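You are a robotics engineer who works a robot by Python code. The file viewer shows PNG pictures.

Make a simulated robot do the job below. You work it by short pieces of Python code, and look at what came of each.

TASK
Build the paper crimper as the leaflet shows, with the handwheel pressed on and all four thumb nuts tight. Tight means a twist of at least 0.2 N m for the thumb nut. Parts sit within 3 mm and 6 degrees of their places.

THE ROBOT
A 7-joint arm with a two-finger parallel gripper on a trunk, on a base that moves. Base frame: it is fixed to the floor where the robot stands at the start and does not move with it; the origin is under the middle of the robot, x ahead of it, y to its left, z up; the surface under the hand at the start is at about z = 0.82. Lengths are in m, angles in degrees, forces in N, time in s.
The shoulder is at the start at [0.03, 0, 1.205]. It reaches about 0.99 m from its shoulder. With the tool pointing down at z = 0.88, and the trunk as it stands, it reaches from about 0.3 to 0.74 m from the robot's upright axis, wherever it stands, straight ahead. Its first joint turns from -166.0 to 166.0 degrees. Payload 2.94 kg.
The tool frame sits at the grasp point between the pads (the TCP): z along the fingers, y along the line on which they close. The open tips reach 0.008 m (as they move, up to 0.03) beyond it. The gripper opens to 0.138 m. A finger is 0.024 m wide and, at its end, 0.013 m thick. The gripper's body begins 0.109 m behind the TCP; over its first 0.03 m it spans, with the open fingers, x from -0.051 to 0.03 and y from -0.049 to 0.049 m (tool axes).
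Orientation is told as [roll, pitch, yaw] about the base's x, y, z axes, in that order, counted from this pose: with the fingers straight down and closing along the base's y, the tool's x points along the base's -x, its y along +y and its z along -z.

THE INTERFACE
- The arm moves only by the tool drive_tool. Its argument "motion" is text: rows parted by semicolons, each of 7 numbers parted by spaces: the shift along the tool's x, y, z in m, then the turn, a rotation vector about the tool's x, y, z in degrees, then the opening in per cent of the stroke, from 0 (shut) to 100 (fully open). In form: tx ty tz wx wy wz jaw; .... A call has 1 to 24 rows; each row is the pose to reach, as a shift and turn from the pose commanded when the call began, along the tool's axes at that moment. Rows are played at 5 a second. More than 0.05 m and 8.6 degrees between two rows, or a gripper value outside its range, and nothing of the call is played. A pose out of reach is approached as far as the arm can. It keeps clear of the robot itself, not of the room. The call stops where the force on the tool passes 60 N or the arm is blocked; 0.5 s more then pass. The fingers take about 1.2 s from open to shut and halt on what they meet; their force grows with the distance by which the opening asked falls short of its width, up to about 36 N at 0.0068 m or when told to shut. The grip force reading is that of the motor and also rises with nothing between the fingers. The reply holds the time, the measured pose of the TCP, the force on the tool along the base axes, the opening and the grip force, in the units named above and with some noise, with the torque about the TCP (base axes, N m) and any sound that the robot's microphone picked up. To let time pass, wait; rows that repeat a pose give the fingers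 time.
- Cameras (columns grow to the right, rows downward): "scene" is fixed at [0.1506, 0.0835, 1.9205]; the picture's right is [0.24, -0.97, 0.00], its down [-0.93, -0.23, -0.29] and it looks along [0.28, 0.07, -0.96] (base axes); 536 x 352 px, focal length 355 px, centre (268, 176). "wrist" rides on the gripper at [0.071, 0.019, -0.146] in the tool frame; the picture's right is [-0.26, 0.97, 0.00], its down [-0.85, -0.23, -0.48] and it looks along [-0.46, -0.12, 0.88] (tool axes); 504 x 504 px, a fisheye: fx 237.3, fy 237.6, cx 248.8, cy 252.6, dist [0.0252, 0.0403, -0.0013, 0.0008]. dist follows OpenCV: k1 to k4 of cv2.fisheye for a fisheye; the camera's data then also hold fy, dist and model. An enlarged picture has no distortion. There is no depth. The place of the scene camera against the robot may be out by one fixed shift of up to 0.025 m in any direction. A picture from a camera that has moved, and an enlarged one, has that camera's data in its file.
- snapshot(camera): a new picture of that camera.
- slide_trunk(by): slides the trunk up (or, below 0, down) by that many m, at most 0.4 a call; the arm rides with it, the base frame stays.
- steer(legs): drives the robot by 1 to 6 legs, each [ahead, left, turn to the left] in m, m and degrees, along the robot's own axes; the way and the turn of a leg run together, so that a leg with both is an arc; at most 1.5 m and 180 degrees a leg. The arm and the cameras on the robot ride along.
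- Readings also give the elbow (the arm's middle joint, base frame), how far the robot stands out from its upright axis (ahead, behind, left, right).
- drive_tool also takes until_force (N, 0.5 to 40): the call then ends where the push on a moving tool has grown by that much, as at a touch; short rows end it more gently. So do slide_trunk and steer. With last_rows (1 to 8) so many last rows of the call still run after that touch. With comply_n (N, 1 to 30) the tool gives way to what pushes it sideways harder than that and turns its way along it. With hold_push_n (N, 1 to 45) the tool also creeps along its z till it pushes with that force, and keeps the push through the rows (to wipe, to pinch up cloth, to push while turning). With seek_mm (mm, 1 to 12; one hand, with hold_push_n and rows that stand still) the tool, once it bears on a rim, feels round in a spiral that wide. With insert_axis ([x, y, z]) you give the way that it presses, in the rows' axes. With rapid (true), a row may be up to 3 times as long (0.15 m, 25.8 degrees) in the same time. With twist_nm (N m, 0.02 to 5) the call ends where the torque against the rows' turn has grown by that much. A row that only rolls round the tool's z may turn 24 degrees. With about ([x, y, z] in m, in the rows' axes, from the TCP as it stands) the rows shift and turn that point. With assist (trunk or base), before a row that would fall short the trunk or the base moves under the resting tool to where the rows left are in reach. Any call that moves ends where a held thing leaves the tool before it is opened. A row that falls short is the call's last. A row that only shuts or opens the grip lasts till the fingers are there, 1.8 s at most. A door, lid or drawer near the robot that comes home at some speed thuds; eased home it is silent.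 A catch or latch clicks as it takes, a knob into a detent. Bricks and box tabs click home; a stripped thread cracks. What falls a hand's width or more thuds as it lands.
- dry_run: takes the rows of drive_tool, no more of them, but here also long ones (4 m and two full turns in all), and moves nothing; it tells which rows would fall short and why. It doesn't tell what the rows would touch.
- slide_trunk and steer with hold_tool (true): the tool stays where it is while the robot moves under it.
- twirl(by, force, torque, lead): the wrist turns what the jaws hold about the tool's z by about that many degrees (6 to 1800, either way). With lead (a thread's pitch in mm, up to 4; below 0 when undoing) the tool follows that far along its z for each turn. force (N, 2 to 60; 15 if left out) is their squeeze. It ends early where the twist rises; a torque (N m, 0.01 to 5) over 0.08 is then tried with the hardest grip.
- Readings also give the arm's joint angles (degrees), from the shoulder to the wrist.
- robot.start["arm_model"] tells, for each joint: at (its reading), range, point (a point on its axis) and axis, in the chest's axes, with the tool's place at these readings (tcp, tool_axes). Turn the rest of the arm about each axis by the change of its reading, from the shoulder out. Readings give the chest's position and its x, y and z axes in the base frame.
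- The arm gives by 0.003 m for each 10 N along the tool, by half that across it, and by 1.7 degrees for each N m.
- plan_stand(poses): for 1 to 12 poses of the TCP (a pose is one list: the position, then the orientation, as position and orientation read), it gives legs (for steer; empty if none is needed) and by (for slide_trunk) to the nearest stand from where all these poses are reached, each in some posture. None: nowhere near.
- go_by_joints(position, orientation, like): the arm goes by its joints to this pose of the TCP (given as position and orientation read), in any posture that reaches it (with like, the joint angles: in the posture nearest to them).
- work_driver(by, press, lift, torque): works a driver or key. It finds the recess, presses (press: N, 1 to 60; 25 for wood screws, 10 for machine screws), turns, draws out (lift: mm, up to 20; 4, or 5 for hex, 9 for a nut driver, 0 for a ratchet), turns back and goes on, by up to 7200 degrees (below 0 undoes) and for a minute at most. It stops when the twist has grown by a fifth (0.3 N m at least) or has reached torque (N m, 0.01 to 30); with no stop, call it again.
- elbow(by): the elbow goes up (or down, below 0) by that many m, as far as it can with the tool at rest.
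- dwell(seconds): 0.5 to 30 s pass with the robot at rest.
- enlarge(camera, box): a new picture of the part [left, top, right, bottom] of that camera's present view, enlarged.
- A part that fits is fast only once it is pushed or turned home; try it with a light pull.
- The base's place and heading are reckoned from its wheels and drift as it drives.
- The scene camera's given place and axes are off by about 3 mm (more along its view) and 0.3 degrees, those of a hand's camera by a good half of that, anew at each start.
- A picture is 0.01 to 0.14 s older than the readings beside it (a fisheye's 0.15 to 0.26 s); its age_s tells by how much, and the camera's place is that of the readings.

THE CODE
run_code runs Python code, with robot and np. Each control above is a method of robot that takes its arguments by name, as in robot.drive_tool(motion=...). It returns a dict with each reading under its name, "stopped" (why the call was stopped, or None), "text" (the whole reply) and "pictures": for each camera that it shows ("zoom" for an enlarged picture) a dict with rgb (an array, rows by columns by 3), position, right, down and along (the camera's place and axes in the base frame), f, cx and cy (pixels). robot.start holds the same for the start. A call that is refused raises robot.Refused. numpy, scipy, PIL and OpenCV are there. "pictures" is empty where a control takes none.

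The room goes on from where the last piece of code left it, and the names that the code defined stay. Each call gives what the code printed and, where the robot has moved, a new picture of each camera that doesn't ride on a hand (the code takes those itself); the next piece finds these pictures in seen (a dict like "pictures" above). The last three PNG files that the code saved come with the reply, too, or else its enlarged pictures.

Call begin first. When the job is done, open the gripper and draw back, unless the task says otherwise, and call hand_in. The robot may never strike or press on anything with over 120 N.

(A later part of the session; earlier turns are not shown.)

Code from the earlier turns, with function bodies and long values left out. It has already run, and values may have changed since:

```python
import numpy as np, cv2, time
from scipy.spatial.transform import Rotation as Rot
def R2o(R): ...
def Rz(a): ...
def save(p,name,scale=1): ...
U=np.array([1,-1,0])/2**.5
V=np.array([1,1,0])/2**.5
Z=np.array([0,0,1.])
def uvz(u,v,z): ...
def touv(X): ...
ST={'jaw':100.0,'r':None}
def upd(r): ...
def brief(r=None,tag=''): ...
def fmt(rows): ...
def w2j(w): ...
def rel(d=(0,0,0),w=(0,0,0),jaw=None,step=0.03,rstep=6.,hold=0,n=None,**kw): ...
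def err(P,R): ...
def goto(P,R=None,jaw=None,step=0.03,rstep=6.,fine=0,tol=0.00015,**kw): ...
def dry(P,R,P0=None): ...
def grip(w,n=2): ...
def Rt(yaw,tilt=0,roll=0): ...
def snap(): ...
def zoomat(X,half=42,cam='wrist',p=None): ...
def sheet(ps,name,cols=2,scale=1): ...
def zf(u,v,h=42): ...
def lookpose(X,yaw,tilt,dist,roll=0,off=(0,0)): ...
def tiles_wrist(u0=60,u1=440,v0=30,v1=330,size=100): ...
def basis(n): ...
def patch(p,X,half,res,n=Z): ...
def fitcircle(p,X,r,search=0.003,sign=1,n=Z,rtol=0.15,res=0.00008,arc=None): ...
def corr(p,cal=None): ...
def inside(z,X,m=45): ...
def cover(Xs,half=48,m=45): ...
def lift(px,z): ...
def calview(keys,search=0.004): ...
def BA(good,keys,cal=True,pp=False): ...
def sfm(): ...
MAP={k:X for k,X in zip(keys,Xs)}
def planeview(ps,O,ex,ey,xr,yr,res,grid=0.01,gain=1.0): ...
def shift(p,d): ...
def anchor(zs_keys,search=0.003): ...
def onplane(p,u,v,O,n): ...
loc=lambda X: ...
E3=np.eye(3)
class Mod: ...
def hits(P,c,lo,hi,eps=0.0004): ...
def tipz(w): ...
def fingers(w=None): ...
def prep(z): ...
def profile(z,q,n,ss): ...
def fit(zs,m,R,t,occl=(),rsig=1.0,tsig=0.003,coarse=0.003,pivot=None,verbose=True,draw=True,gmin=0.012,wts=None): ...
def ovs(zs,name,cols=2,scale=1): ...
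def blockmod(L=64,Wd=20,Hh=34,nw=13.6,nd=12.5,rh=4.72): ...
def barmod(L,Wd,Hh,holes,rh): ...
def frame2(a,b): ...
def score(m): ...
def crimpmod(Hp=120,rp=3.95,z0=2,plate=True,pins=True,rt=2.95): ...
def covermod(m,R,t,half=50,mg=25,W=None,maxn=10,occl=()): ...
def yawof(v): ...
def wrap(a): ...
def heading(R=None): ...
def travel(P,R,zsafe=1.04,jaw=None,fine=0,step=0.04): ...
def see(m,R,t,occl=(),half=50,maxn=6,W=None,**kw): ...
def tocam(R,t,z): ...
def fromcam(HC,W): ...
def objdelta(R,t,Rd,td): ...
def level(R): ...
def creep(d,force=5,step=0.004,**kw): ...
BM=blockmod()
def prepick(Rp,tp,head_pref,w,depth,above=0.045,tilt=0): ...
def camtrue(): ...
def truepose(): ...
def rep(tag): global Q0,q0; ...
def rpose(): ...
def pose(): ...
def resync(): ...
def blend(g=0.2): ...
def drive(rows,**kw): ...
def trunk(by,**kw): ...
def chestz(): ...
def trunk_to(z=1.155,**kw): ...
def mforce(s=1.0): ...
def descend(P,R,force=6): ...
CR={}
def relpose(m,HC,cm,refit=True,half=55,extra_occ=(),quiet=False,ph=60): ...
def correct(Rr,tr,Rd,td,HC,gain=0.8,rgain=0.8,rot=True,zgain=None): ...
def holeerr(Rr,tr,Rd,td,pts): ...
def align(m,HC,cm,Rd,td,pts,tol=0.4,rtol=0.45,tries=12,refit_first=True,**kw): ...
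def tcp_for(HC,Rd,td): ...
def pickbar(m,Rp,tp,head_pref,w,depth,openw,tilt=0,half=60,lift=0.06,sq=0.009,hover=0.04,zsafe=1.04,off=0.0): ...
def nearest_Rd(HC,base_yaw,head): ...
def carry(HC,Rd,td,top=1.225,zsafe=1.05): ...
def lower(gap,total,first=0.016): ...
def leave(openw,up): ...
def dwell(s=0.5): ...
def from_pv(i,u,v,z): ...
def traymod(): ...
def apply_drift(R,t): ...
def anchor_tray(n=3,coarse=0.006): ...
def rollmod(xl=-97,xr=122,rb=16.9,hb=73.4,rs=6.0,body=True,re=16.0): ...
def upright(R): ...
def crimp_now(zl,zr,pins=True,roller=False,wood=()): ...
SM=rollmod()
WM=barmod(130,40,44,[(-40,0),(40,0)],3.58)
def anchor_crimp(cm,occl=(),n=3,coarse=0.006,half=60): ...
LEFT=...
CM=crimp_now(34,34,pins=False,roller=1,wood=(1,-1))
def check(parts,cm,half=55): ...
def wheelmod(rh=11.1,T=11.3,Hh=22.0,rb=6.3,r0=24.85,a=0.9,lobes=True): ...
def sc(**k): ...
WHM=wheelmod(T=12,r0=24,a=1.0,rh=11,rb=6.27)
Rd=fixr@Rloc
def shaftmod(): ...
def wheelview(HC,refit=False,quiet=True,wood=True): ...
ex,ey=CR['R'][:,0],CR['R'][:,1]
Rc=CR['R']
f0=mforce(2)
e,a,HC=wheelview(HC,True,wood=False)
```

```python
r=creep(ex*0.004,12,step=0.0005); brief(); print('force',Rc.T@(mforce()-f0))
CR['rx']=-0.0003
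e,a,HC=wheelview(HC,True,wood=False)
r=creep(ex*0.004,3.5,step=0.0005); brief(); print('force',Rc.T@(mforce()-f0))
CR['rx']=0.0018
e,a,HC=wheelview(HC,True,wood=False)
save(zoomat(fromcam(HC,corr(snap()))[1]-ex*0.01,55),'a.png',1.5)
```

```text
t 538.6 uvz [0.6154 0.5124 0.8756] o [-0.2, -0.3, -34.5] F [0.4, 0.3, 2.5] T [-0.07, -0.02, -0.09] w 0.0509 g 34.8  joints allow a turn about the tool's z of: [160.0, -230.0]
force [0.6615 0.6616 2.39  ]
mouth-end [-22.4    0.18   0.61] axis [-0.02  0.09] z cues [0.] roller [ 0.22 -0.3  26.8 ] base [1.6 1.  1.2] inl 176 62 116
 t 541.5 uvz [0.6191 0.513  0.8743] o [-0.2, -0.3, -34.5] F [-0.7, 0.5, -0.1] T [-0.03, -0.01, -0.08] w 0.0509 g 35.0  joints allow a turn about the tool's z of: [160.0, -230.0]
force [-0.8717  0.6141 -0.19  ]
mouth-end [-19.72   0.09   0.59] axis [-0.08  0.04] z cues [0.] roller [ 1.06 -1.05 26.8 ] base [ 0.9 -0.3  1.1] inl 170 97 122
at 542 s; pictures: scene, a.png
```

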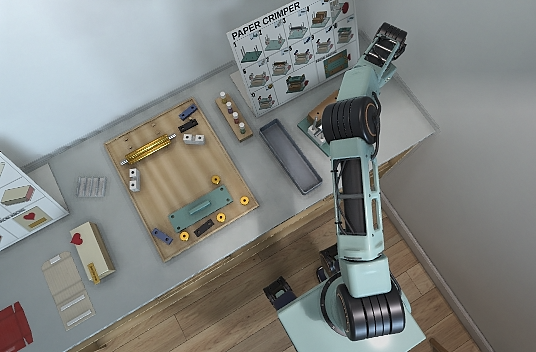

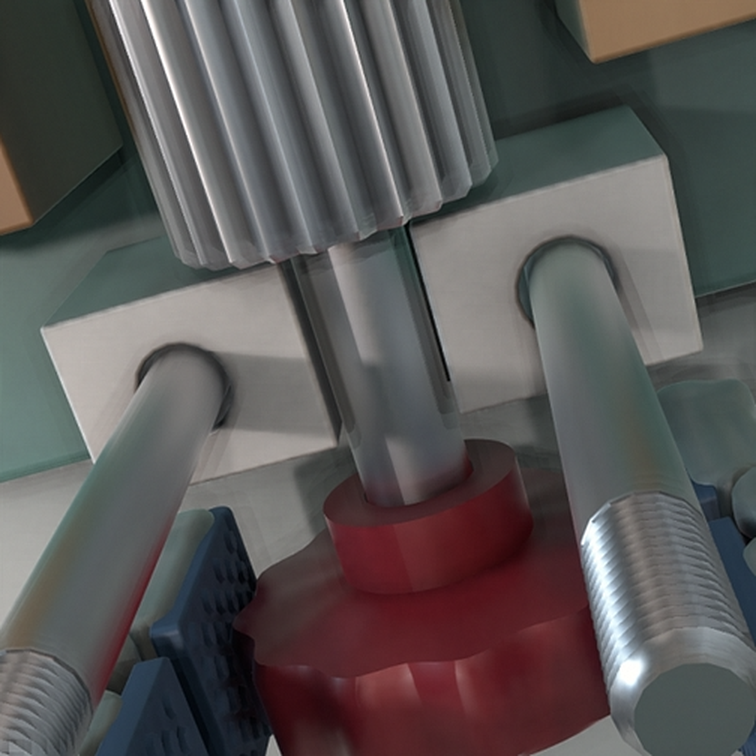

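```python
r=creep(-ex*0.0012+ey*0.0004,5,step=0.0005); print('force',Rc.T@(mforce()-f0))
CR['rx']=0.0; e,a,HC=wheelview(HC,False,wood=False)
drive([[0,0,0,0,0,0,w2j(w)] for w in (0.04,0.046,0.052,0.058,0.066,0.066)]); dwell()
r=creep(Z*0.05,4,step=0.004); brief(); assert not r['stopped']
goto(pose()[0]+Z*0.11)
P,R=lookpose(CR['t']+Z*0.04+ex*0.02,55,-5,0.33,off=(0.06,0)); goto(P,R,jaw=100); dwell(0.6)
RdW=Rd.copy()
zs=check([('wood back',WM,E3,(0,0.046,0.0433),1),('wood front',WM,E3,(0,-0.046,0.0433),1),('blockL',BM,Rz(90),(-0.085,0,0.0333),0.5),('blockR',BM,Rz(90),(0.085,0,0.0333),0.5),('silver',SM,E3,(0,0,0.0268),(0.01,.5,.5)),('wheel',WHM,RdW,(0.102,0,0.0268),(1,1,5))],CM)
save(zoomat(CR['t']+Z*0.04+ex*0.02,110),'a.png',2)
```

```text
force [ 0.2441 -0.002   0.08  ]
mouth-end [-18.97   0.04   0.57] axis [0.22 0.02] z cues [0.] roller [ 0.17 -0.24 26.8 ] base [ 1.  -0.3  1.1] inl 162 67 122
 t 549.7 uvz [0.6183 0.5135 0.9257] o [-0.2, -0.3, -34.5] F [-0.5, -1.1, 0.6] T [0.01, -0.02, 0.02] w 0.066 g 0.1  joints allow a turn about the tool's z of: [160.0, -230.0]
fit n 394 inl 280 rms 0.073 dt [-0.24  0.39  1.37] dr [-0.02 -0.   -0.01] sd [0.06 0.07 0.04 0.08 0.07 0.29]
wood back off [-0.08  0.27  0.07] rot [ 0.27 -0.15 -0.27] 236 / 241
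wood front off [-0.33  0.52  0.41] rot [ 0.13 -0.12  0.03] 175 / 190
blockL off [-0.87 -0.34 -1.09] rot [0.07 0.03 0.27] 153 / 228
blockR off [ 0.69 -0.13 -0.53] rot [ 0.04 -0.03 -0.27] 145 / 226
silver off [ 0.25 -0.71  0.4 ] rot [ 0.   -0.03  0.22] 107 / 156
wheel off [ 1.46 -0.41  0.55] rot [-0.26 -0.09  0.14] 147 / 184
at 555 s; pictures: scene, a.png
```

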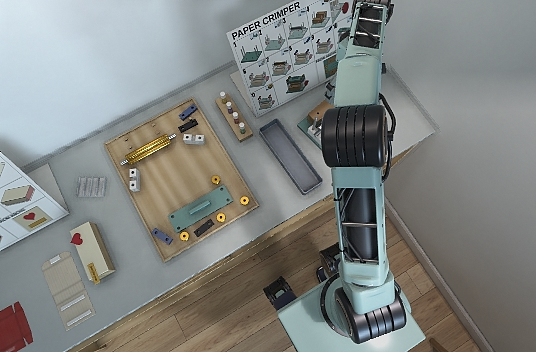

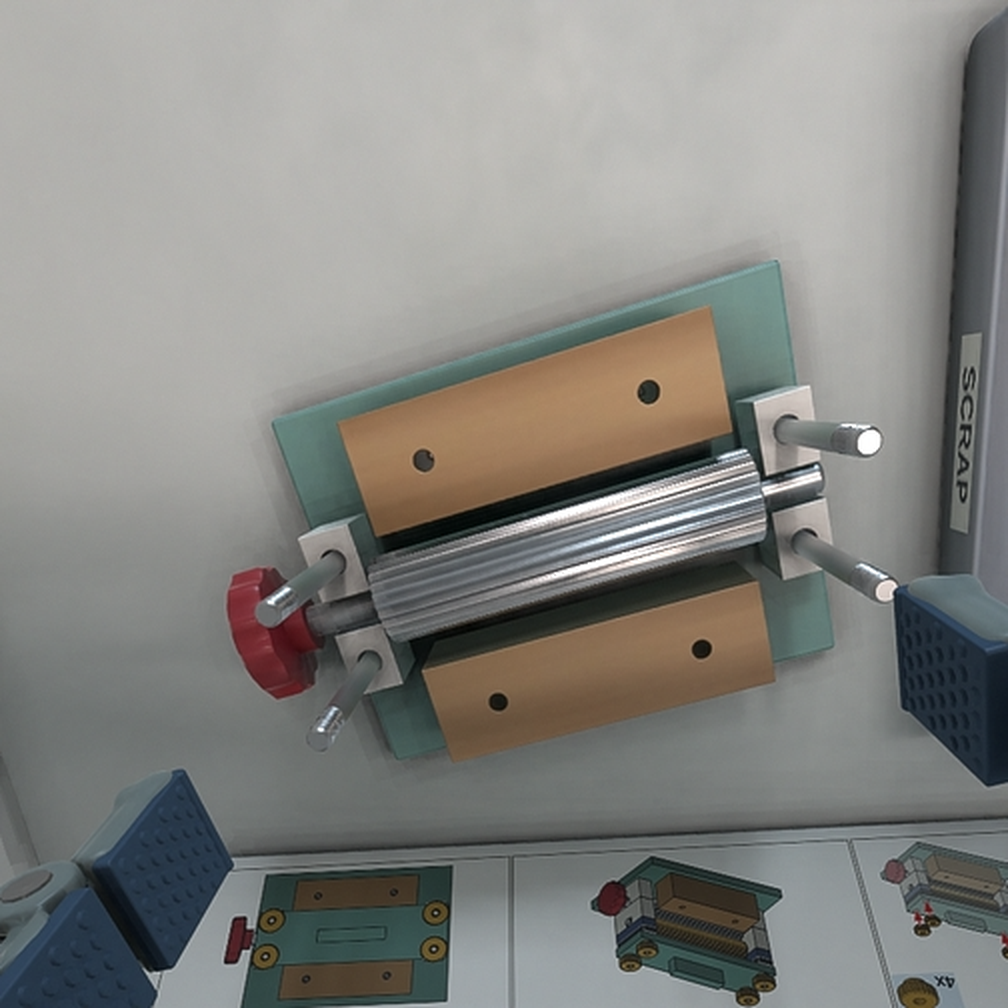

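```python
CR['t']=CR['t']+CR['R']@np.array([0.0005,0.0003,0.0006])
trunk_to(1.15)
Rp,tp=frame2(MAP['b1a'],MAP['b1b'])
HC=pickbar(BM,Rp,tp,170,0.064,0.018,0.076,zsafe=1.03); LEFT-={'b1a','b1b'}
```

```text
fit n 278 inl 257 rms 0.081 dt [ 1.12 -0.15 -0.97] dr [ 0.39 -0.12 -0.07] sd [0.28 0.21 0.16 0.13 0.06 0.41]
seen off map [-0.8036  0.7992 -0.944 ]
gripped t 566.9 uvz [0.0726 0.671  0.8712] o [-0.1, -0.1, -169.4] F [0.25, 0.2, -0.15] T [0.02, -0.02, 0.0] w 0.0637 g 35.2  
lifted t 569.9 uvz [0.0733 0.6721 0.9329] o [-0.1, -0.1, -169.4] F [0.16, -0.07, -0.59] T [-0.03, -0.01, 0.01] w 0.0637 g 34.6  
fit n 248 inl 216 rms 0.058 dt [ 2.43  0.13 -0.89] dr [ 0.13  0.   -0.02] sd [0.33 0.24 0.2  0.18 0.07 0.4 ]
in tool [-0.0003 -0.0009  0.0111] tilt [-0.02  0.13 -0.  ]
at 570 s; pictures: scene, a.png
```

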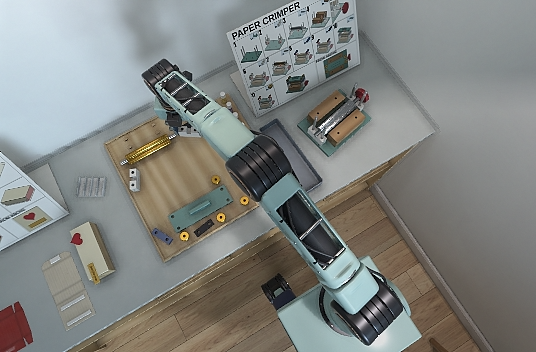

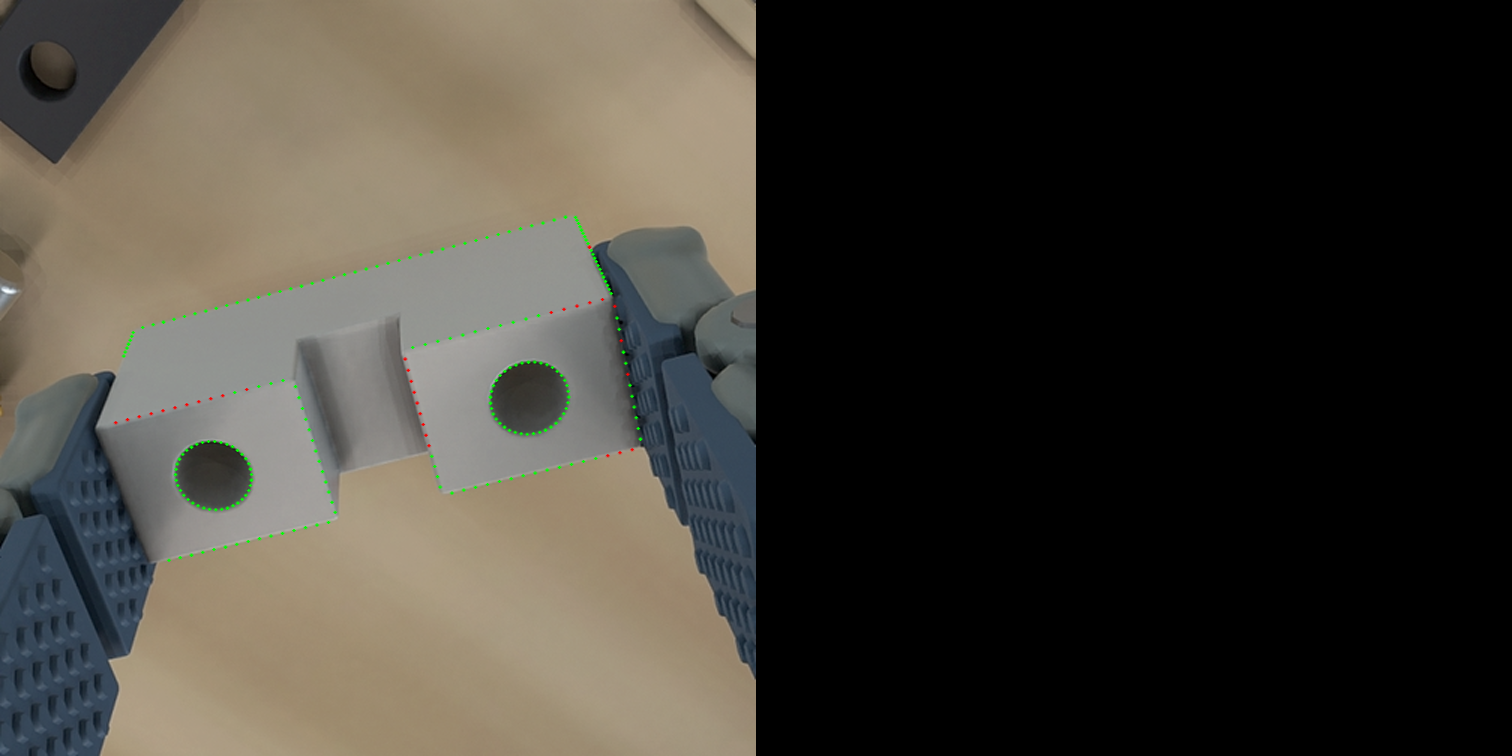

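```python
lib19=r'''
def addmod(m,o,R,t):
    t=np.array(t,float)
    for A,B,ns in o.L: m.L.append((R@A+t,R@B+t,[R@n for n in ns]))
    for C,n,r,al in o.C: m.C.append((R@C+t,R@n,r,al))
    return m
def crimp_full(zl,zr,roller=1,top=False):
    m=crimp_now(zl,zr,pins=False,roller=roller,wood=(1,-1)); m.occ((103,-11,16),(114,11,38)); m.occ((113,-25,2),(126,25,52))
    wt=Mod().box((-65,-20,-44),(65,20,0),skip=lambda A,B:A[2]<0 or B[2]<0); wt.circ((-40,0,0),(0,0,1),3.58); wt.circ((40,0,0),(0,0,1),3.58)
    addmod(m,wt,Rz(-0.28),(-0.00016,0.04633,0.0434)); addmod(m,wt,Rz(0),(-0.00035,-0.04547,0.0433))
    m.B=[(lo,np.where((np.arange(3)==2)&(abs(hi[2]-0.044)<1e-6)&(abs(hi[0]-0.065)<1e-6),0.043,hi)) for lo,hi in m.B]
    if top: m.occ((-98,-30,92),(98,30,104)); m.occ((-35,-7,100),(35,7,122))
    return m
'''
open('lib.py','a').write(lib19); exec(lib19)
CM=crimp_full(34,34)
Rd=nearest_Rd(HC,90,145); td=np.array([0.085,0,0.159])
goto(uvz(0.10,0.58,1.0))
carry(HC,Rd,td); print(ST['r']['joint angles'])
HC,ok=align(BM,HC,CM,Rd,td,[(-0.02,0,-0.034),(0.02,0,-0.034)]); print(ok)
ovs(CR['zs'],'a.png',3,0.6)
if ok:
    ok=lower(0.005,0.092); print(ok)
    Rr,tr,HC=relpose(BM,HC,crimp_full(34,68)); print(tr*1e3)
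save(zoomat(pose()[0]-Z*0.03,80),'b.png',1.5)
```

```text
over t 577.1 uvz [0.583  0.5064 1.0134] o [-0.1, 0.1, 145.5] F [-0.41, 0.38, -0.48] T [0.02, 0.02, 0.0] w 0.0637 g 35.3  
[31.5, 50.2, -12.3, 70.6, 10.8, 60.1, -145.8]
fit n 242 inl 181 rms 0.083 dt [-0.04  0.06 -0.01] dr [ 0.05 -0.03 -0.02] sd [0.29 0.27 0.18 0.13 0.19 0.45]
fit n 436 inl 335 rms 0.085 dt [-0.44 -1.56 -0.51] dr [-0.02 -0.04  0.09] sd [0.08 0.09 0.03 0.09 0.1  0.19]
0 err [-1.89  0.6   6.87] max 2.05 rot [ 0.08 -0.09 -0.18] inl 335 / 436 base dt [-0.4 -1.6 -0.5]
1 err [ 0.63 -0.41  1.11] max 0.80 rot [ 0.08 -0.18 -0.17] inl 299 / 386 base dt [-1.  -0.   0.3]
2 err [ 0.54 -0.33  0.01] max 0.69 rot [ 0.   -0.19 -0.18] inl 279 / 360 base dt [-1.5 -2.2  0.1]
3 err [ 0.56 -0.32  0.07] max 0.70 rot [-0.   -0.19 -0.19] inl 281 / 360 base dt [-1.5 -2.2  0.2]
4 err [-0.19  0.27 -0.35] max 0.37 rot [ 0.1  -0.17 -0.18] inl 305 / 389 base dt [-0.7 -1.2  0.2]
True
entry -0.0185 [-0.01 -0.14 -0.23] None
way -0.0274 [-0.07 -0.14  0.27] the force on the tool changed by as much as was asked; the commanded pose is now the measured one
False
fit n 243 inl 188 rms 0.084 dt [-0.03 -0.    0.02] dr [ 0.02 -0.   -0.01] sd [0.29 0.27 0.18 0.12 0.19 0.44]
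fit n 243 inl 198 rms 0.068 dt [-1.18 -0.78  0.46] dr [ 0.02 -0.02  0.01] sd [0.11 0.13 0.07 0.13 0.12 0.19]
[ 86.0007   0.7568 133.7289]
at 588 s; pictures: scene, a.png, b.png
```

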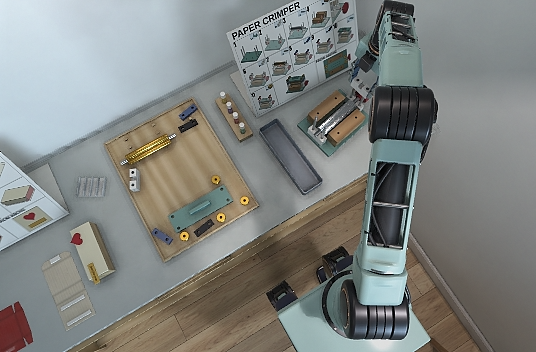

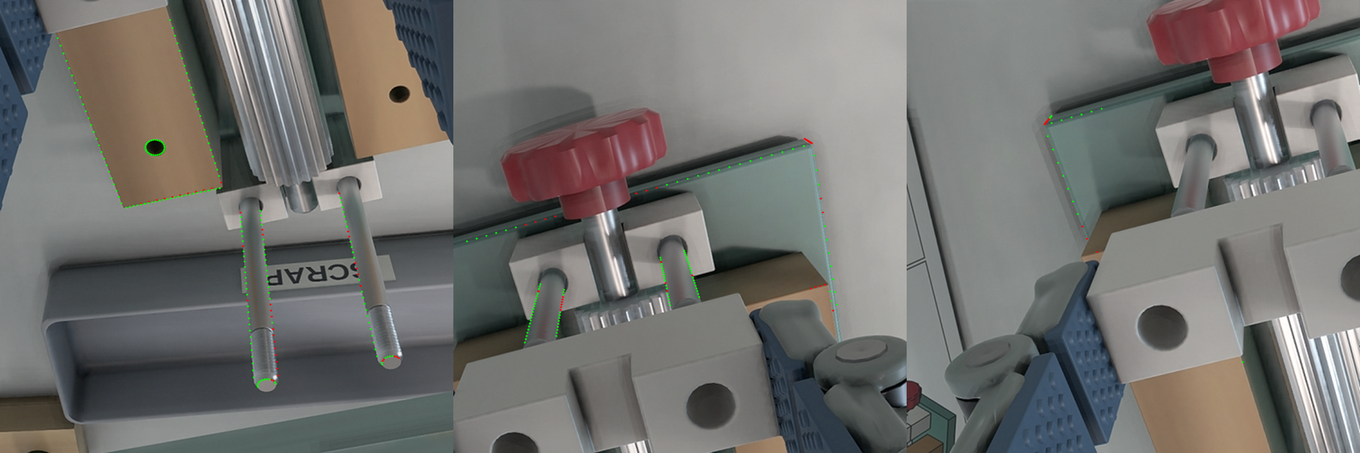

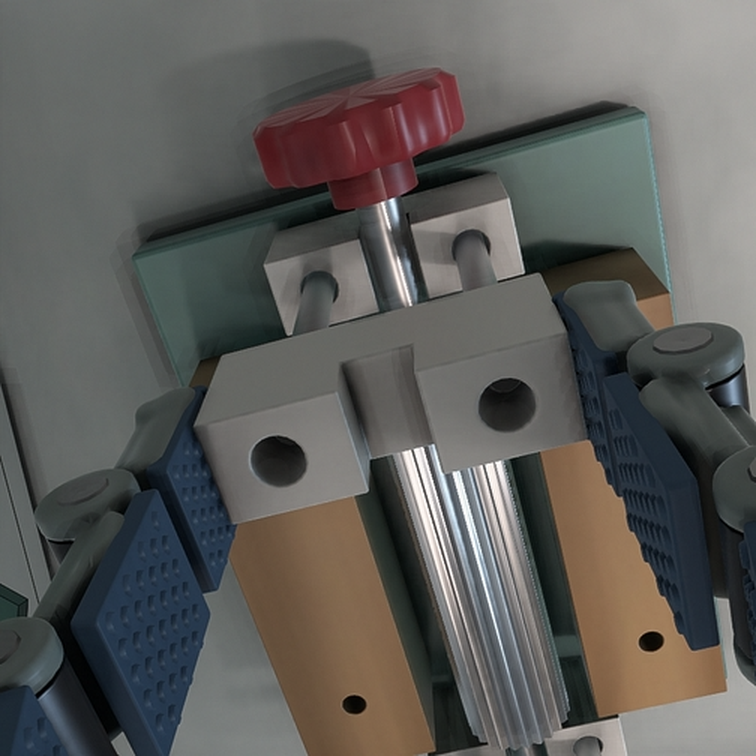

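```python
lib20=r'''
def finish(m,HC,cm,Rd,xy,zseat,tries=6,tol=0.0013,**kw):
    """go on down to the seat; recentre by sight where it catches"""
    for k in range(tries):
        dwell(); Rr,tr,HC=relpose(m,HC,cm,quiet=True,**kw); left=tr[2]-zseat; print('at',(tr*1e3).round(2),'rot',Rot.from_matrix(Rr@Rd.T).as_rotvec(degrees=True).round(2))
        if left<tol and ST.get('touched'): return HC,True
        d=np.array([xy[0]-tr[0],xy[1]-tr[1],0])
        if np.linalg.norm(d)>0.0005: rel(CR['R']@d*0.8+Z*0.001,hold=1)
        f0=mforce(); z0=chestz(); r=trunk(-(left+0.005),until_force=4); ST['touched']=bool(r['stopped']); print('down',round(chestz()-z0,4),mforce()-f0,ST['touched'])
    return HC,False
'''
open('lib.py','a').write(lib20); exec(lib20)
ST['touched']=False
HC,ok=finish(BM,HC,crimp_full(34,68),Rd,(0.085,0),0.0673); print(ok)
save(zoomat(pose()[0]-Z*0.03,80),'b.png',1.5)
```

```text
at [ 86.     0.79 133.74] rot [ 0.02 -0.07 -0.17]
down 0.0 [-0.46 -0.29  0.27] True
at [ 85.36   0.8  133.34] rot [ 0.06 -0.1  -0.2 ]
down 0.0 [ 0.26 -0.4  -0.13] True
at [ 85.38   0.8  133.34] rot [ 0.06 -0.1  -0.19]
down -0.0696 [-0.17 -0.15  0.91] True
at [84.85 -0.54 66.92] rot [ 0.05 -0.1  -0.24]
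True
at 605 s; pictures: scene, b.png
```

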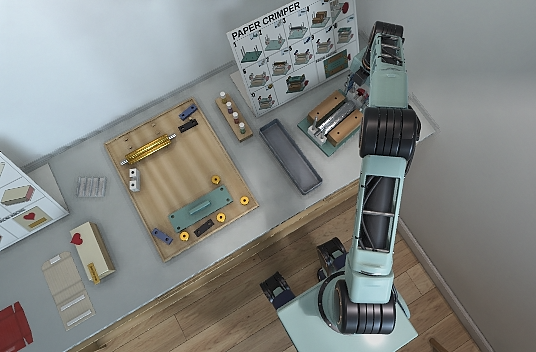

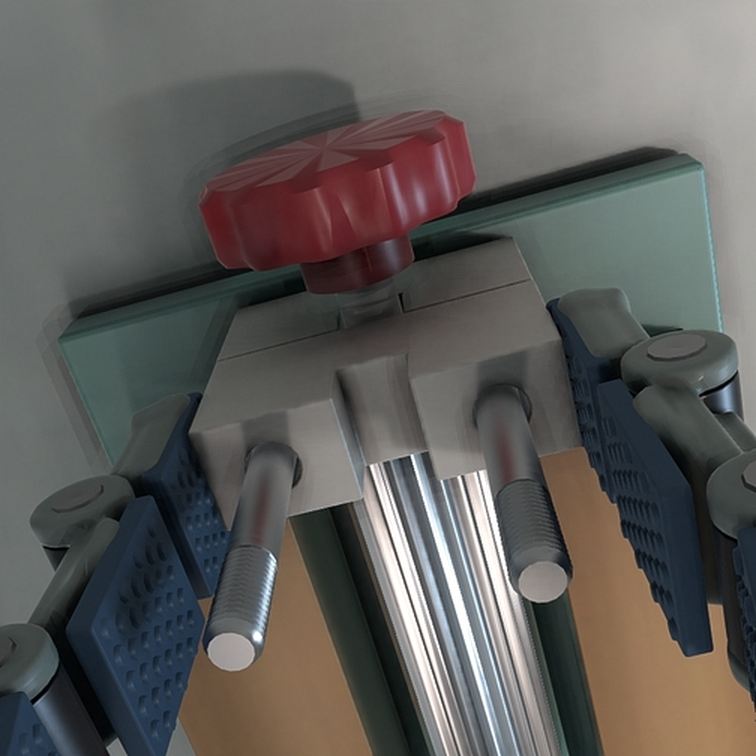

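```python
leave(0.076,0.095)
goto(pose()[0]+Z*0.05); trunk_to(1.16)
P,R=lookpose(uvz(0.04,0.53,0.85),45,5,0.36); travel(P,R,zsafe=1.03)
r=upd(robot.steer(legs=[[0,0.062,0]])); resync(); brief(); print(r['robot x, y, heading'],touv(list(r['robot x, y, heading'][:2])+[0]))
zs=anchor_tray()
W=corr(snap()); zs=[corr(zoomat(uvz(-0.15,0.45,0.84),42,p=W)),corr(zoomat(uvz(-0.035,0.405,0.84),42,p=W))]
sheet([planeview(zs[0],uvz(0,0,0.8405),U,-V,(-0.20,-0.11),(-0.495,-0.405),0.00013,gain=1.5),planeview(zs[1],uvz(0,0,0.8385),U,-V,(-0.08,0.01),(-0.45,-0.36),0.00013,gain=1.8)],'a.png',2)
```

```text
left t 613.0 uvz [0.5865 0.5066 1.0097] o [-0.1, 0.1, 145.5] F [-0.2, -0.2, -1.0] T [-0.02, -0.01, 0.01] w 0.0761 g 0.1  
 t 621.1 uvz [-0.0325  0.4737  1.042 ] o [-0.2, -5.2, 45.1] F [-0.1, 0.6, 0.0] T [0.01, -0.05, 0.02] w 0.0761 g 0.1  
[0.0939, -0.0919, 44.7] [0.1314 0.0014 0.    ]
fit n 304 inl 264 rms 0.087 dt [-0.42  0.74  0.69] dr [-0.    0.    0.04] sd [0.09 0.09 0.04 0.07 0.06 0.21]
fit n 304 inl 259 rms 0.091 dt [-0.54  0.74 -0.64] dr [-0.    0.   -0.12] sd [0.09 0.09 0.04 0.07 0.06 0.21]
fit n 304 inl 269 rms 0.091 dt [ 1.37 -0.46 -0.64] dr [-0.   -0.    0.02] sd [0.09 0.09 0.04 0.07 0.06 0.21]
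[[-0.0005  0.0007  0.0007  0.0403]
 [-0.0009  0.0015  0.0001 -0.0827]
 [ 0.0004  0.001  -0.0006 -0.0578]]
at 624 s; pictures: scene, a.png
```

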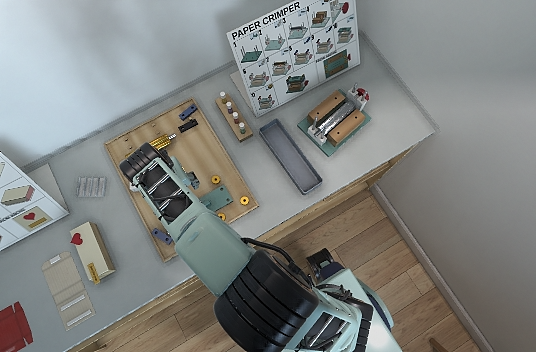

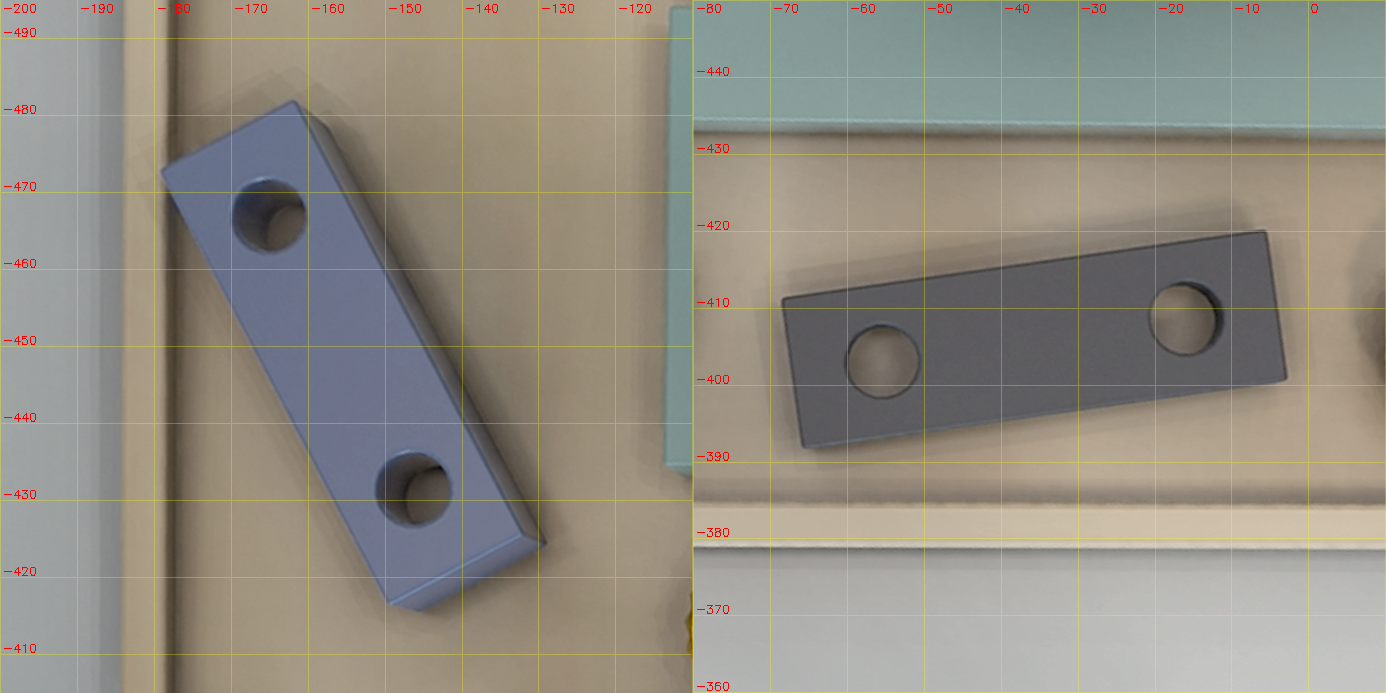

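```python
cW=np.array(W['position'])
def lift2(u,v,z0,z): X=uvz(u,v,z0); return cW+(X-cW)*(z-cW[2])/(z0-cW[2])
MAP['u2a']=lift2(-0.1652,0.467,0.8405,0.8415);MAP['u2b']=lift2(-0.1462,0.4314,0.8405,0.8415)
MAP['k2a']=lift2(-0.0555,0.4031,0.8385,0.8375);MAP['k2b']=lift2(-0.016,0.4087,0.8385,0.8375)
trunk_to(1.14)
Rp,tp=frame2(MAP['b2a'],MAP['b2b'])
HC=pickbar(BM,Rp,tp,-34,0.064,0.016,0.074,zsafe=0.98); LEFT-={'b2a','b2b'}
CM=crimp_full(34,68)
Rd=nearest_Rd(HC,90,-34); td=np.array([-0.085,0,0.159])
goto(uvz(-0.10,0.56,0.99))
carry(HC,Rd,td); print(ST['r']['joint angles'])
HC,ok=align(BM,HC,CM,Rd,td,[(-0.02,0,-0.034),(0.02,0,-0.034)]); print(ok)
ovs(CR['zs'],'b.png',3,0.6)
```

```text
fit n 278 inl 255 rms 0.080 dt [ 0.93 -0.69 -0.14] dr [-0.35 -0.01  0.03] sd [0.23 0.28 0.18 0.06 0.13 0.39]
seen off map [ 0.9776  0.5762 -0.1154]
gripped t 633.4 uvz [-0.1475  0.6469  0.8762] o [-0.1, 0.1, -69.6] F [-0.33, 0.11, 0.29] T [0.01, 0.03, -0.01] w 0.0642 g 30.2  
lifted t 636.2 uvz [-0.1492  0.6473  0.9346] o [-0.1, 0.1, -69.6] F [-0.16, 0.49, -0.39] T [-0.01, -0.01, 0.0] w 0.0642 g 29.7  
fit n 254 inl 225 rms 0.065 dt [ 0.05 -0.56 -2.  ] dr [-0.21 -0.04  0.02] sd [0.25 0.36 0.2  0.07 0.18 0.41]
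in tool [-0.0004 -0.0005  0.0145] tilt [-0.19 -0.11 -0.  ]
over t 643.6 uvz [0.4168 0.4747 1.0153] o [-0.2, 0.2, -34.6] F [0.13, -0.15, -0.41] T [0.01, -0.03, -0.01] w 0.0642 g 30.4  
[6.3, 42.8, -36.7, 93.8, 30.3, 53.8, 25.0]
fit n 236 inl 204 rms 0.063 dt [ 0.   -0.01 -0.15] dr [-0.12  0.03 -0.01] sd [0.26 0.23 0.17 0.12 0.15 0.41]
fit n 490 inl 370 rms 0.096 dt [ 0.83 -0.33  0.05] dr [ 0.02 -0.02 -0.07] sd [0.09 0.11 0.04 0.09 0.09 0.17]
0 err [-0.77 -1.02  6.44] max 1.34 rot [-0.02 -0.31 -0.29] inl 370 / 490 base dt [ 0.8 -0.3  0. ]
1 err [-0.46 -1.01  2.02] max 1.16 rot [-0.06 -0.18 -0.32] inl 351 / 450 base dt [ 1.4  0.  -0.3]
2 err [ 1.34 -0.38  0.58] max 1.50 rot [-0.08 -0.26 -0.32] inl 352 / 460 base dt [ 0.3 -0.6 -0.5]
3 err [-0.21 -0.37  0.46] max 0.49 rot [-0.11 -0.27 -0.32] inl 359 / 451 base dt [-0.2 -1.5  0.2]
4 err [-0.29 -0.37  0.17] max 0.55 rot [-0.11 -0.34 -0.32] inl 366 / 466 base dt [-0.3 -1.5  0.4]
5 err [0.5  0.23 0.2 ] max 0.64 rot [-0.03 -0.28 -0.3 ] inl 354 / 450 base dt [ 0.3 -0.3  0.4]
6 err [0.57 0.27 0.16] max 0.74 rot [-0.04 -0.27 -0.32] inl 352 / 450 base dt [ 0.2 -0.3  0.5]
7 err [0.58 0.28 0.17] max 0.74 rot [-0.04 -0.27 -0.32] inl 352 / 450 base dt [ 0.3 -0.2  0.5]
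8 err [ 0.57  0.26 -0.75] max 0.71 rot [-0.02 -0.22 -0.28] inl 352 / 446 base dt [ 0.9 -0.9  0.4]
9 err [-1.    0.25 -0.41] max 1.13 rot [-0.09 -0.3  -0.3 ] inl 327 / 424 base dt [1.5 0.9 0.7]
10 err [-0.27  0.93  0.9 ] max 1.00 rot [-0.02 -0.27 -0.27] inl 355 / 449 base dt [ 0.2 -0.4  0.2]
11 err [-0.08 -0.32  0.54] max 0.38 rot [-0.08 -0.28 -0.33] inl 353 / 449 base dt [ 0.3 -0.4  1.2]
True
at 655 s; pictures: scene, a.png, b.png
```

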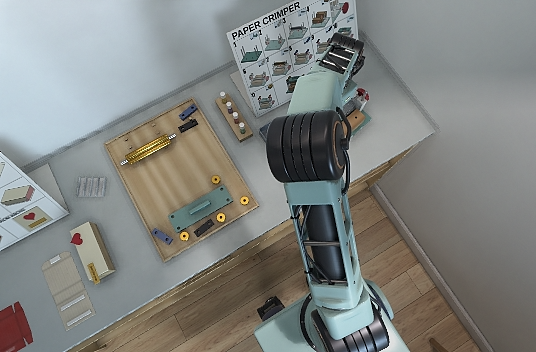

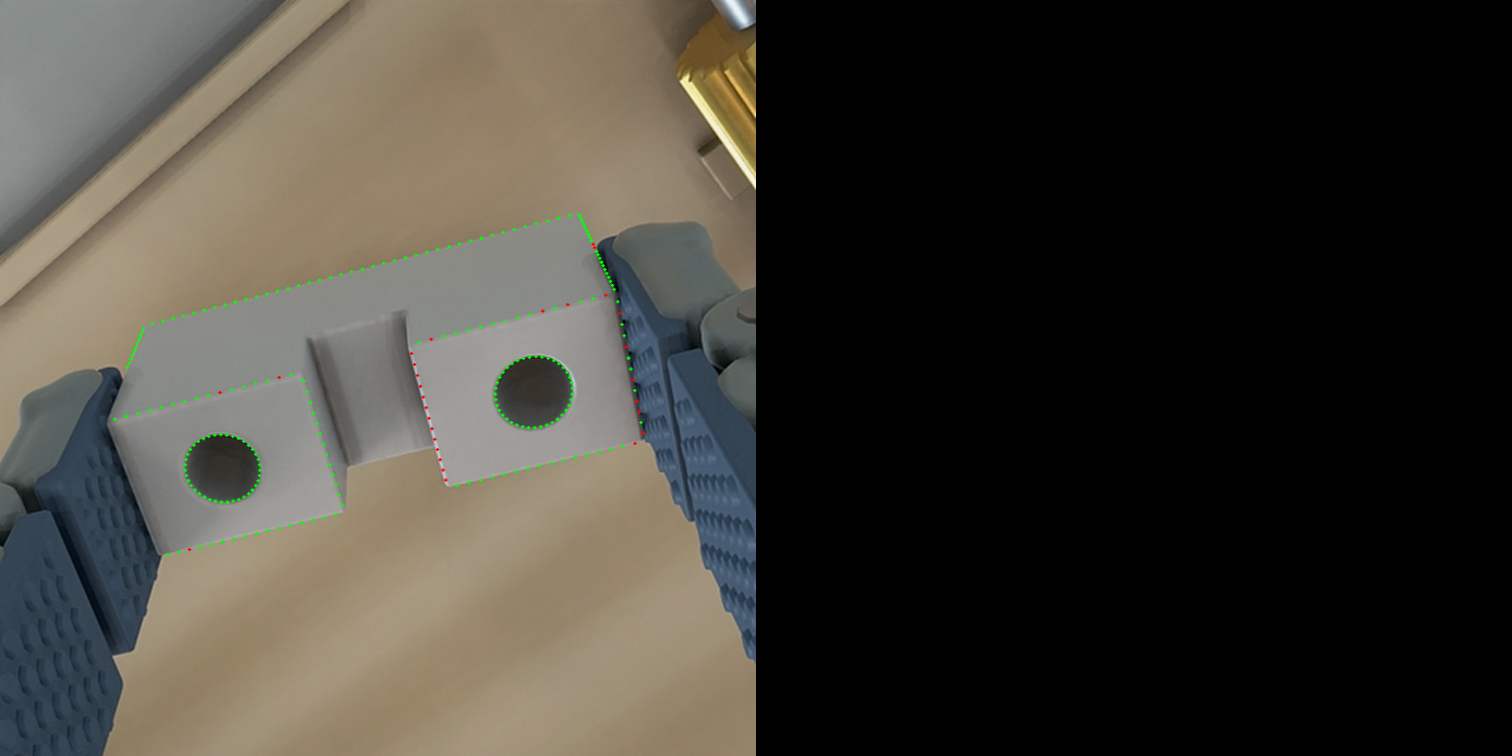

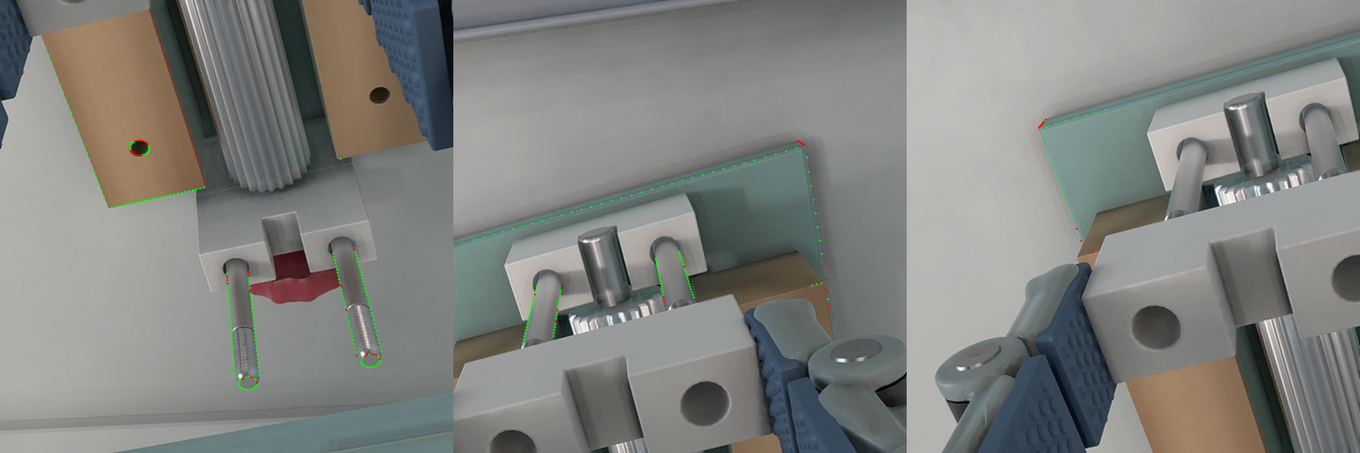

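```python
f0=mforce(); z0=chestz(); r=trunk(-0.097,until_force=4); ST['touched']=bool(r['stopped']); print(round(chestz()-z0,4),mforce()-f0,r['stopped'])
HC,ok=finish(BM,HC,crimp_full(68,68),Rd,(-0.085,0),0.0673); print(ok)
save(zoomat(pose()[0]-Z*0.03,80),'b.png',1.2)
if ok:
    leave(0.076,0.095)
    GM=rollmod(xr=97)
    Rs,ts=frame2(MAP['gold_e'],MAP['gold']); ts=MAP['gold'].copy()
    goto(pose()[0]+Z*0.05); trunk_to(1.13)
    for tl in (6,8,10):
        Rg=Rt(yawof(Rs[:,0])+180,0,-tl); Pg=ts-Rg[:,2]*0.0210
        print(tl,dry(Pg,Rg)[:60],dry(Pg-Rg[:,2]*0.04,Rg)[:60])
```

```text
-0.0922 [-0.29 -0.38  0.97] the force on the tool changed by as much as was asked; the commanded pose is now the measured one
at [-85.05  -0.87  66.91] rot [ 0.15 -0.29 -0.13]
True
left t 671.9 uvz [0.4173 0.4757 1.0104] o [-0.2, 0.2, -34.6] F [0.5, -0.6, -0.2] T [0.03, -0.02, -0.02] w 0.0766 g 0.0  
6 every row is in reach every row is in reach
8 every row is in reach every row is in reach
10 every row is in reach every row is in reach
at 674 s; pictures: scene, b.png
```

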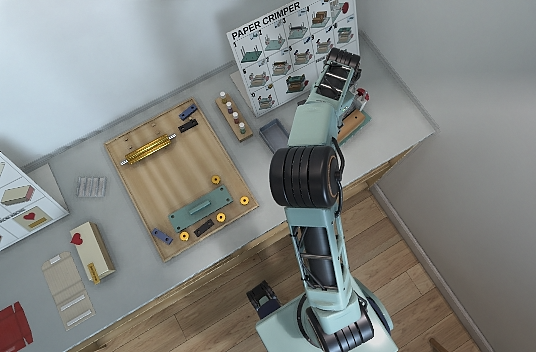

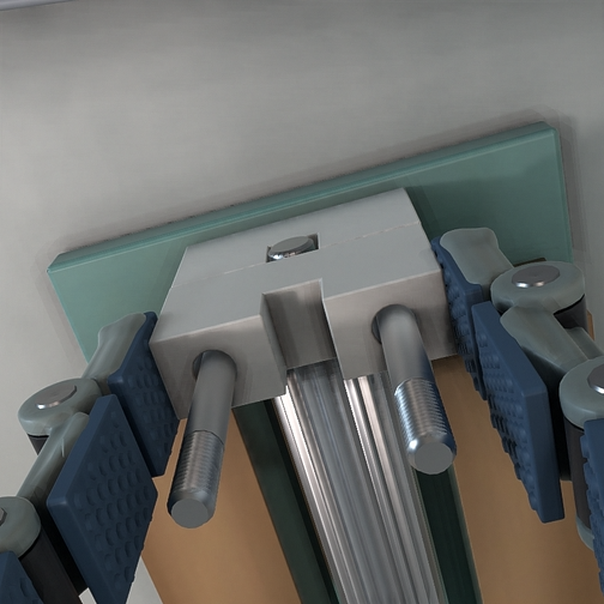

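```python
Rg=Rt(yawof(Rs[:,0])+180,0,-8); Pg=ts-Rg[:,2]*0.0210
travel(uvz(-0.04,0.62,1.0),Rt(134.7,0,-4),zsafe=1.03,jaw=w2j(0.046))
goto(Pg-Rg[:,2]*0.04,Rg); dwell(0.6); brief()
R_,t_,zs,i=see(GM,Rs,ts,rsig=(0.01,0.2,0.3),tsig=0.0015,half=55); print(touv(t_-ts)*1e3)
assert np.linalg.norm(t_-ts)<0.003
goto(Pg-Rg[:,2]*0.02,Rg); r=creep(Pg-pose()[0],5,step=0.003); brief(); assert not r['stopped']
f0=mforce(); grip(0.0,3); dwell(); brief(tag='gripped')
r=creep(Z*0.008-V*0.001,15,step=0.002); print(mforce()-f0)
W=corr(snap()); R_,t_,zs,i=see(GM,Rs,ts+Z*0.008,rsig=(0.01,2,2),half=55,W=W); HC=tocam(R_,t_,W)
rel(Z*0.05-V*0.02,step=0.01); goto(uvz(-0.04,0.60,1.0),Rt(134.8),step=0.02,rstep=2); dwell(); brief()
W=corr(snap()); R_,t_=fromcam(HC,W)
R_,t_,zs,i=see(GM,upright(R_),t_,rsig=(0.01,1,1),half=45,W=W,coarse=0.002); HC=tocam(R_,t_,W); p,Rm=pose(); print('in tool',Rm.T@(t_-p),Rm.T@R_[:,0])
ovs(zs,'a.png',3,0.7)
```

```text
t 683.7 uvz [-0.0689  0.7122  0.9081] o [-8.1, 0.0, 134.6] F [-0.03, 0.22, -0.16] T [0.0, 0.01, 0.0] w 0.046 g 0.0  
fit n 177 inl 104 rms 0.067 dt [-0.44 -0.16 -0.05] dr [-0.   -0.   -0.02] sd [0.12 0.12 0.07 0.09 0.11 0.42]
[-0.4446 -0.1421 -0.0518]
 t 686.2 uvz [-0.0661  0.7159  0.8648] o [-8.1, 0.0, 134.6] F [0.9, 0.1, -0.1] T [0.01, -0.02, 0.04] w 0.046 g 0.1  joints allow a turn about the tool's z of: [260.0, -110.0]
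gripped t 688.8 uvz [-0.0663  0.7158  0.8647] o [-8.0, 0.0, 134.6] F [-0.29, 0.14, 0.34] T [0.07, 0.07, -0.01] w 0.0328 g 36.4  
[-0.13 -0.16 -2.98]
fit n 144 inl 94 rms 0.062 dt [-0.72  0.53 -1.66] dr [0.   0.38 0.05] sd [0.16 0.16 0.08 0.12 0.11 0.49]
 t 695.5 uvz [-0.0396  0.6017  1.0023] o [0.0, -0.2, 135.0] F [-0.39, -0.42, -3.44] T [-0.03, 0.0, 0.03] w 0.0328 g 35.6  
fit n 172 inl 135 rms 0.071 dt [0.04 0.04 0.  ] dr [-0.    0.05  0.07] sd [0.16 0.16 0.06 0.09 0.08 0.47]
in tool [-0.0009  0.0001  0.0211] [ 0.9999 -0.0079  0.0073]
at 696 s; pictures: scene, a.png
```

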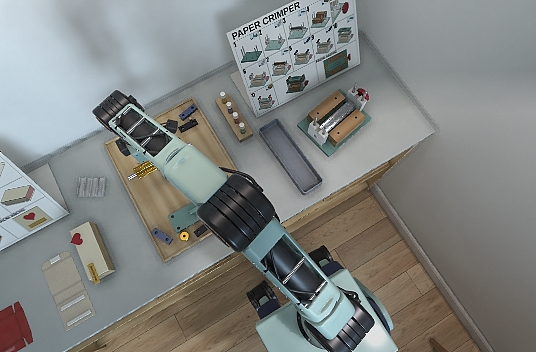

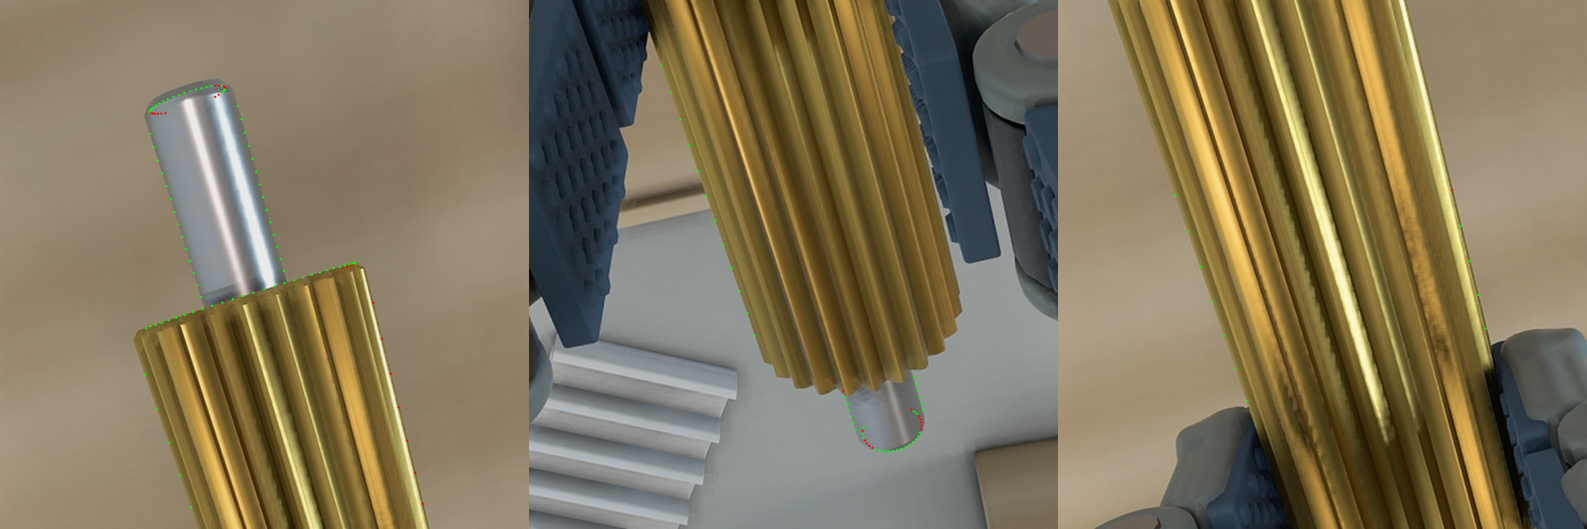

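```python
GM=rollmod(xr=98,xl=-97.5); CM=crimp_full(68,68)
Rd=np.eye(3); td=np.array([0,-0.0005,0.091])
trunk_to(1.20)
P,R=tcp_for(HC,CR['R']@Rd,CR['R']@td+CR['t']); print(touv(P),R2o(R),dry(P,R))
goto(uvz(0.2,0.48,1.06),Rt(140),step=0.025,rstep=2)
goto(P+Z*0.10,R,step=0.025,rstep=2); goto(P+Z*0.06,R,step=0.015); dwell()
Rr,tr,HC=relpose(GM,HC,CM); print(tr*1e3); assert np.linalg.norm(tr[:2])<0.004
r=creep(P+Z*0.003-pose()[0],5,step=0.005); brief(); assert not r['stopped']
HC,ok=align(GM,HC,CM,Rd,td,[(-0.085,0,0),(0.085,0,0)],tol=0.6,rtol=0.6,tries=16); print(ok)
ovs(CR['zs'],'a.png',4,0.55)
```

```text
[0.5019 0.4914 0.9507] [ -0.0636   0.5091 145.091 ] every row is in reach
fit n 172 inl 132 rms 0.082 dt [-0.09  0.11 -0.69] dr [ 0.    0.1  -0.02] sd [0.42 0.32 0.07 0.09 0.08 0.37]
fit n 283 inl 232 rms 0.073 dt [-0.39 -0.89  1.8 ] dr [0.02 0.   0.05] sd [0.07 0.08 0.06 0.08 0.06 0.27]
[ -0.8463  -0.7237 151.8641]
 t 706.9 uvz [0.5039 0.4929 0.9543] o [-0.1, 0.7, 145.0] F [0.3, 0.6, -3.7] T [-0.01, -0.04, 0.02] w 0.0328 g 35.2  joints allow a turn about the tool's z of: [350.0, -60.0]
fit n 165 inl 127 rms 0.066 dt [ 0.04 -0.01 -0.24] dr [-0.    0.09 -0.09] sd [0.42 0.32 0.06 0.09 0.08 0.36]
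fit n 360 inl 256 rms 0.068 dt [-0.17 -0.36  0.37] dr [0.03 0.02 0.12] sd [0.06 0.08 0.04 0.06 0.05 0.16]
0 err [2.09 0.75 3.65] max 2.50 rot [-0.   -0.17 -0.41] inl 256 / 360 base dt [-0.2 -0.4  0.4]
1 err [-0.7   0.86  1.37] max 1.22 rot [0.3  0.25 0.1 ] inl 251 / 331 base dt [ 0.6 -0.6 -0. ]
2 err [ 0.24  0.33 -0.08] max 0.52 rot [0.31 0.25 0.09] inl 247 / 334 base dt [-1.3 -1.6 -0.1]
True
at 710 s; pictures: scene, a.png
```

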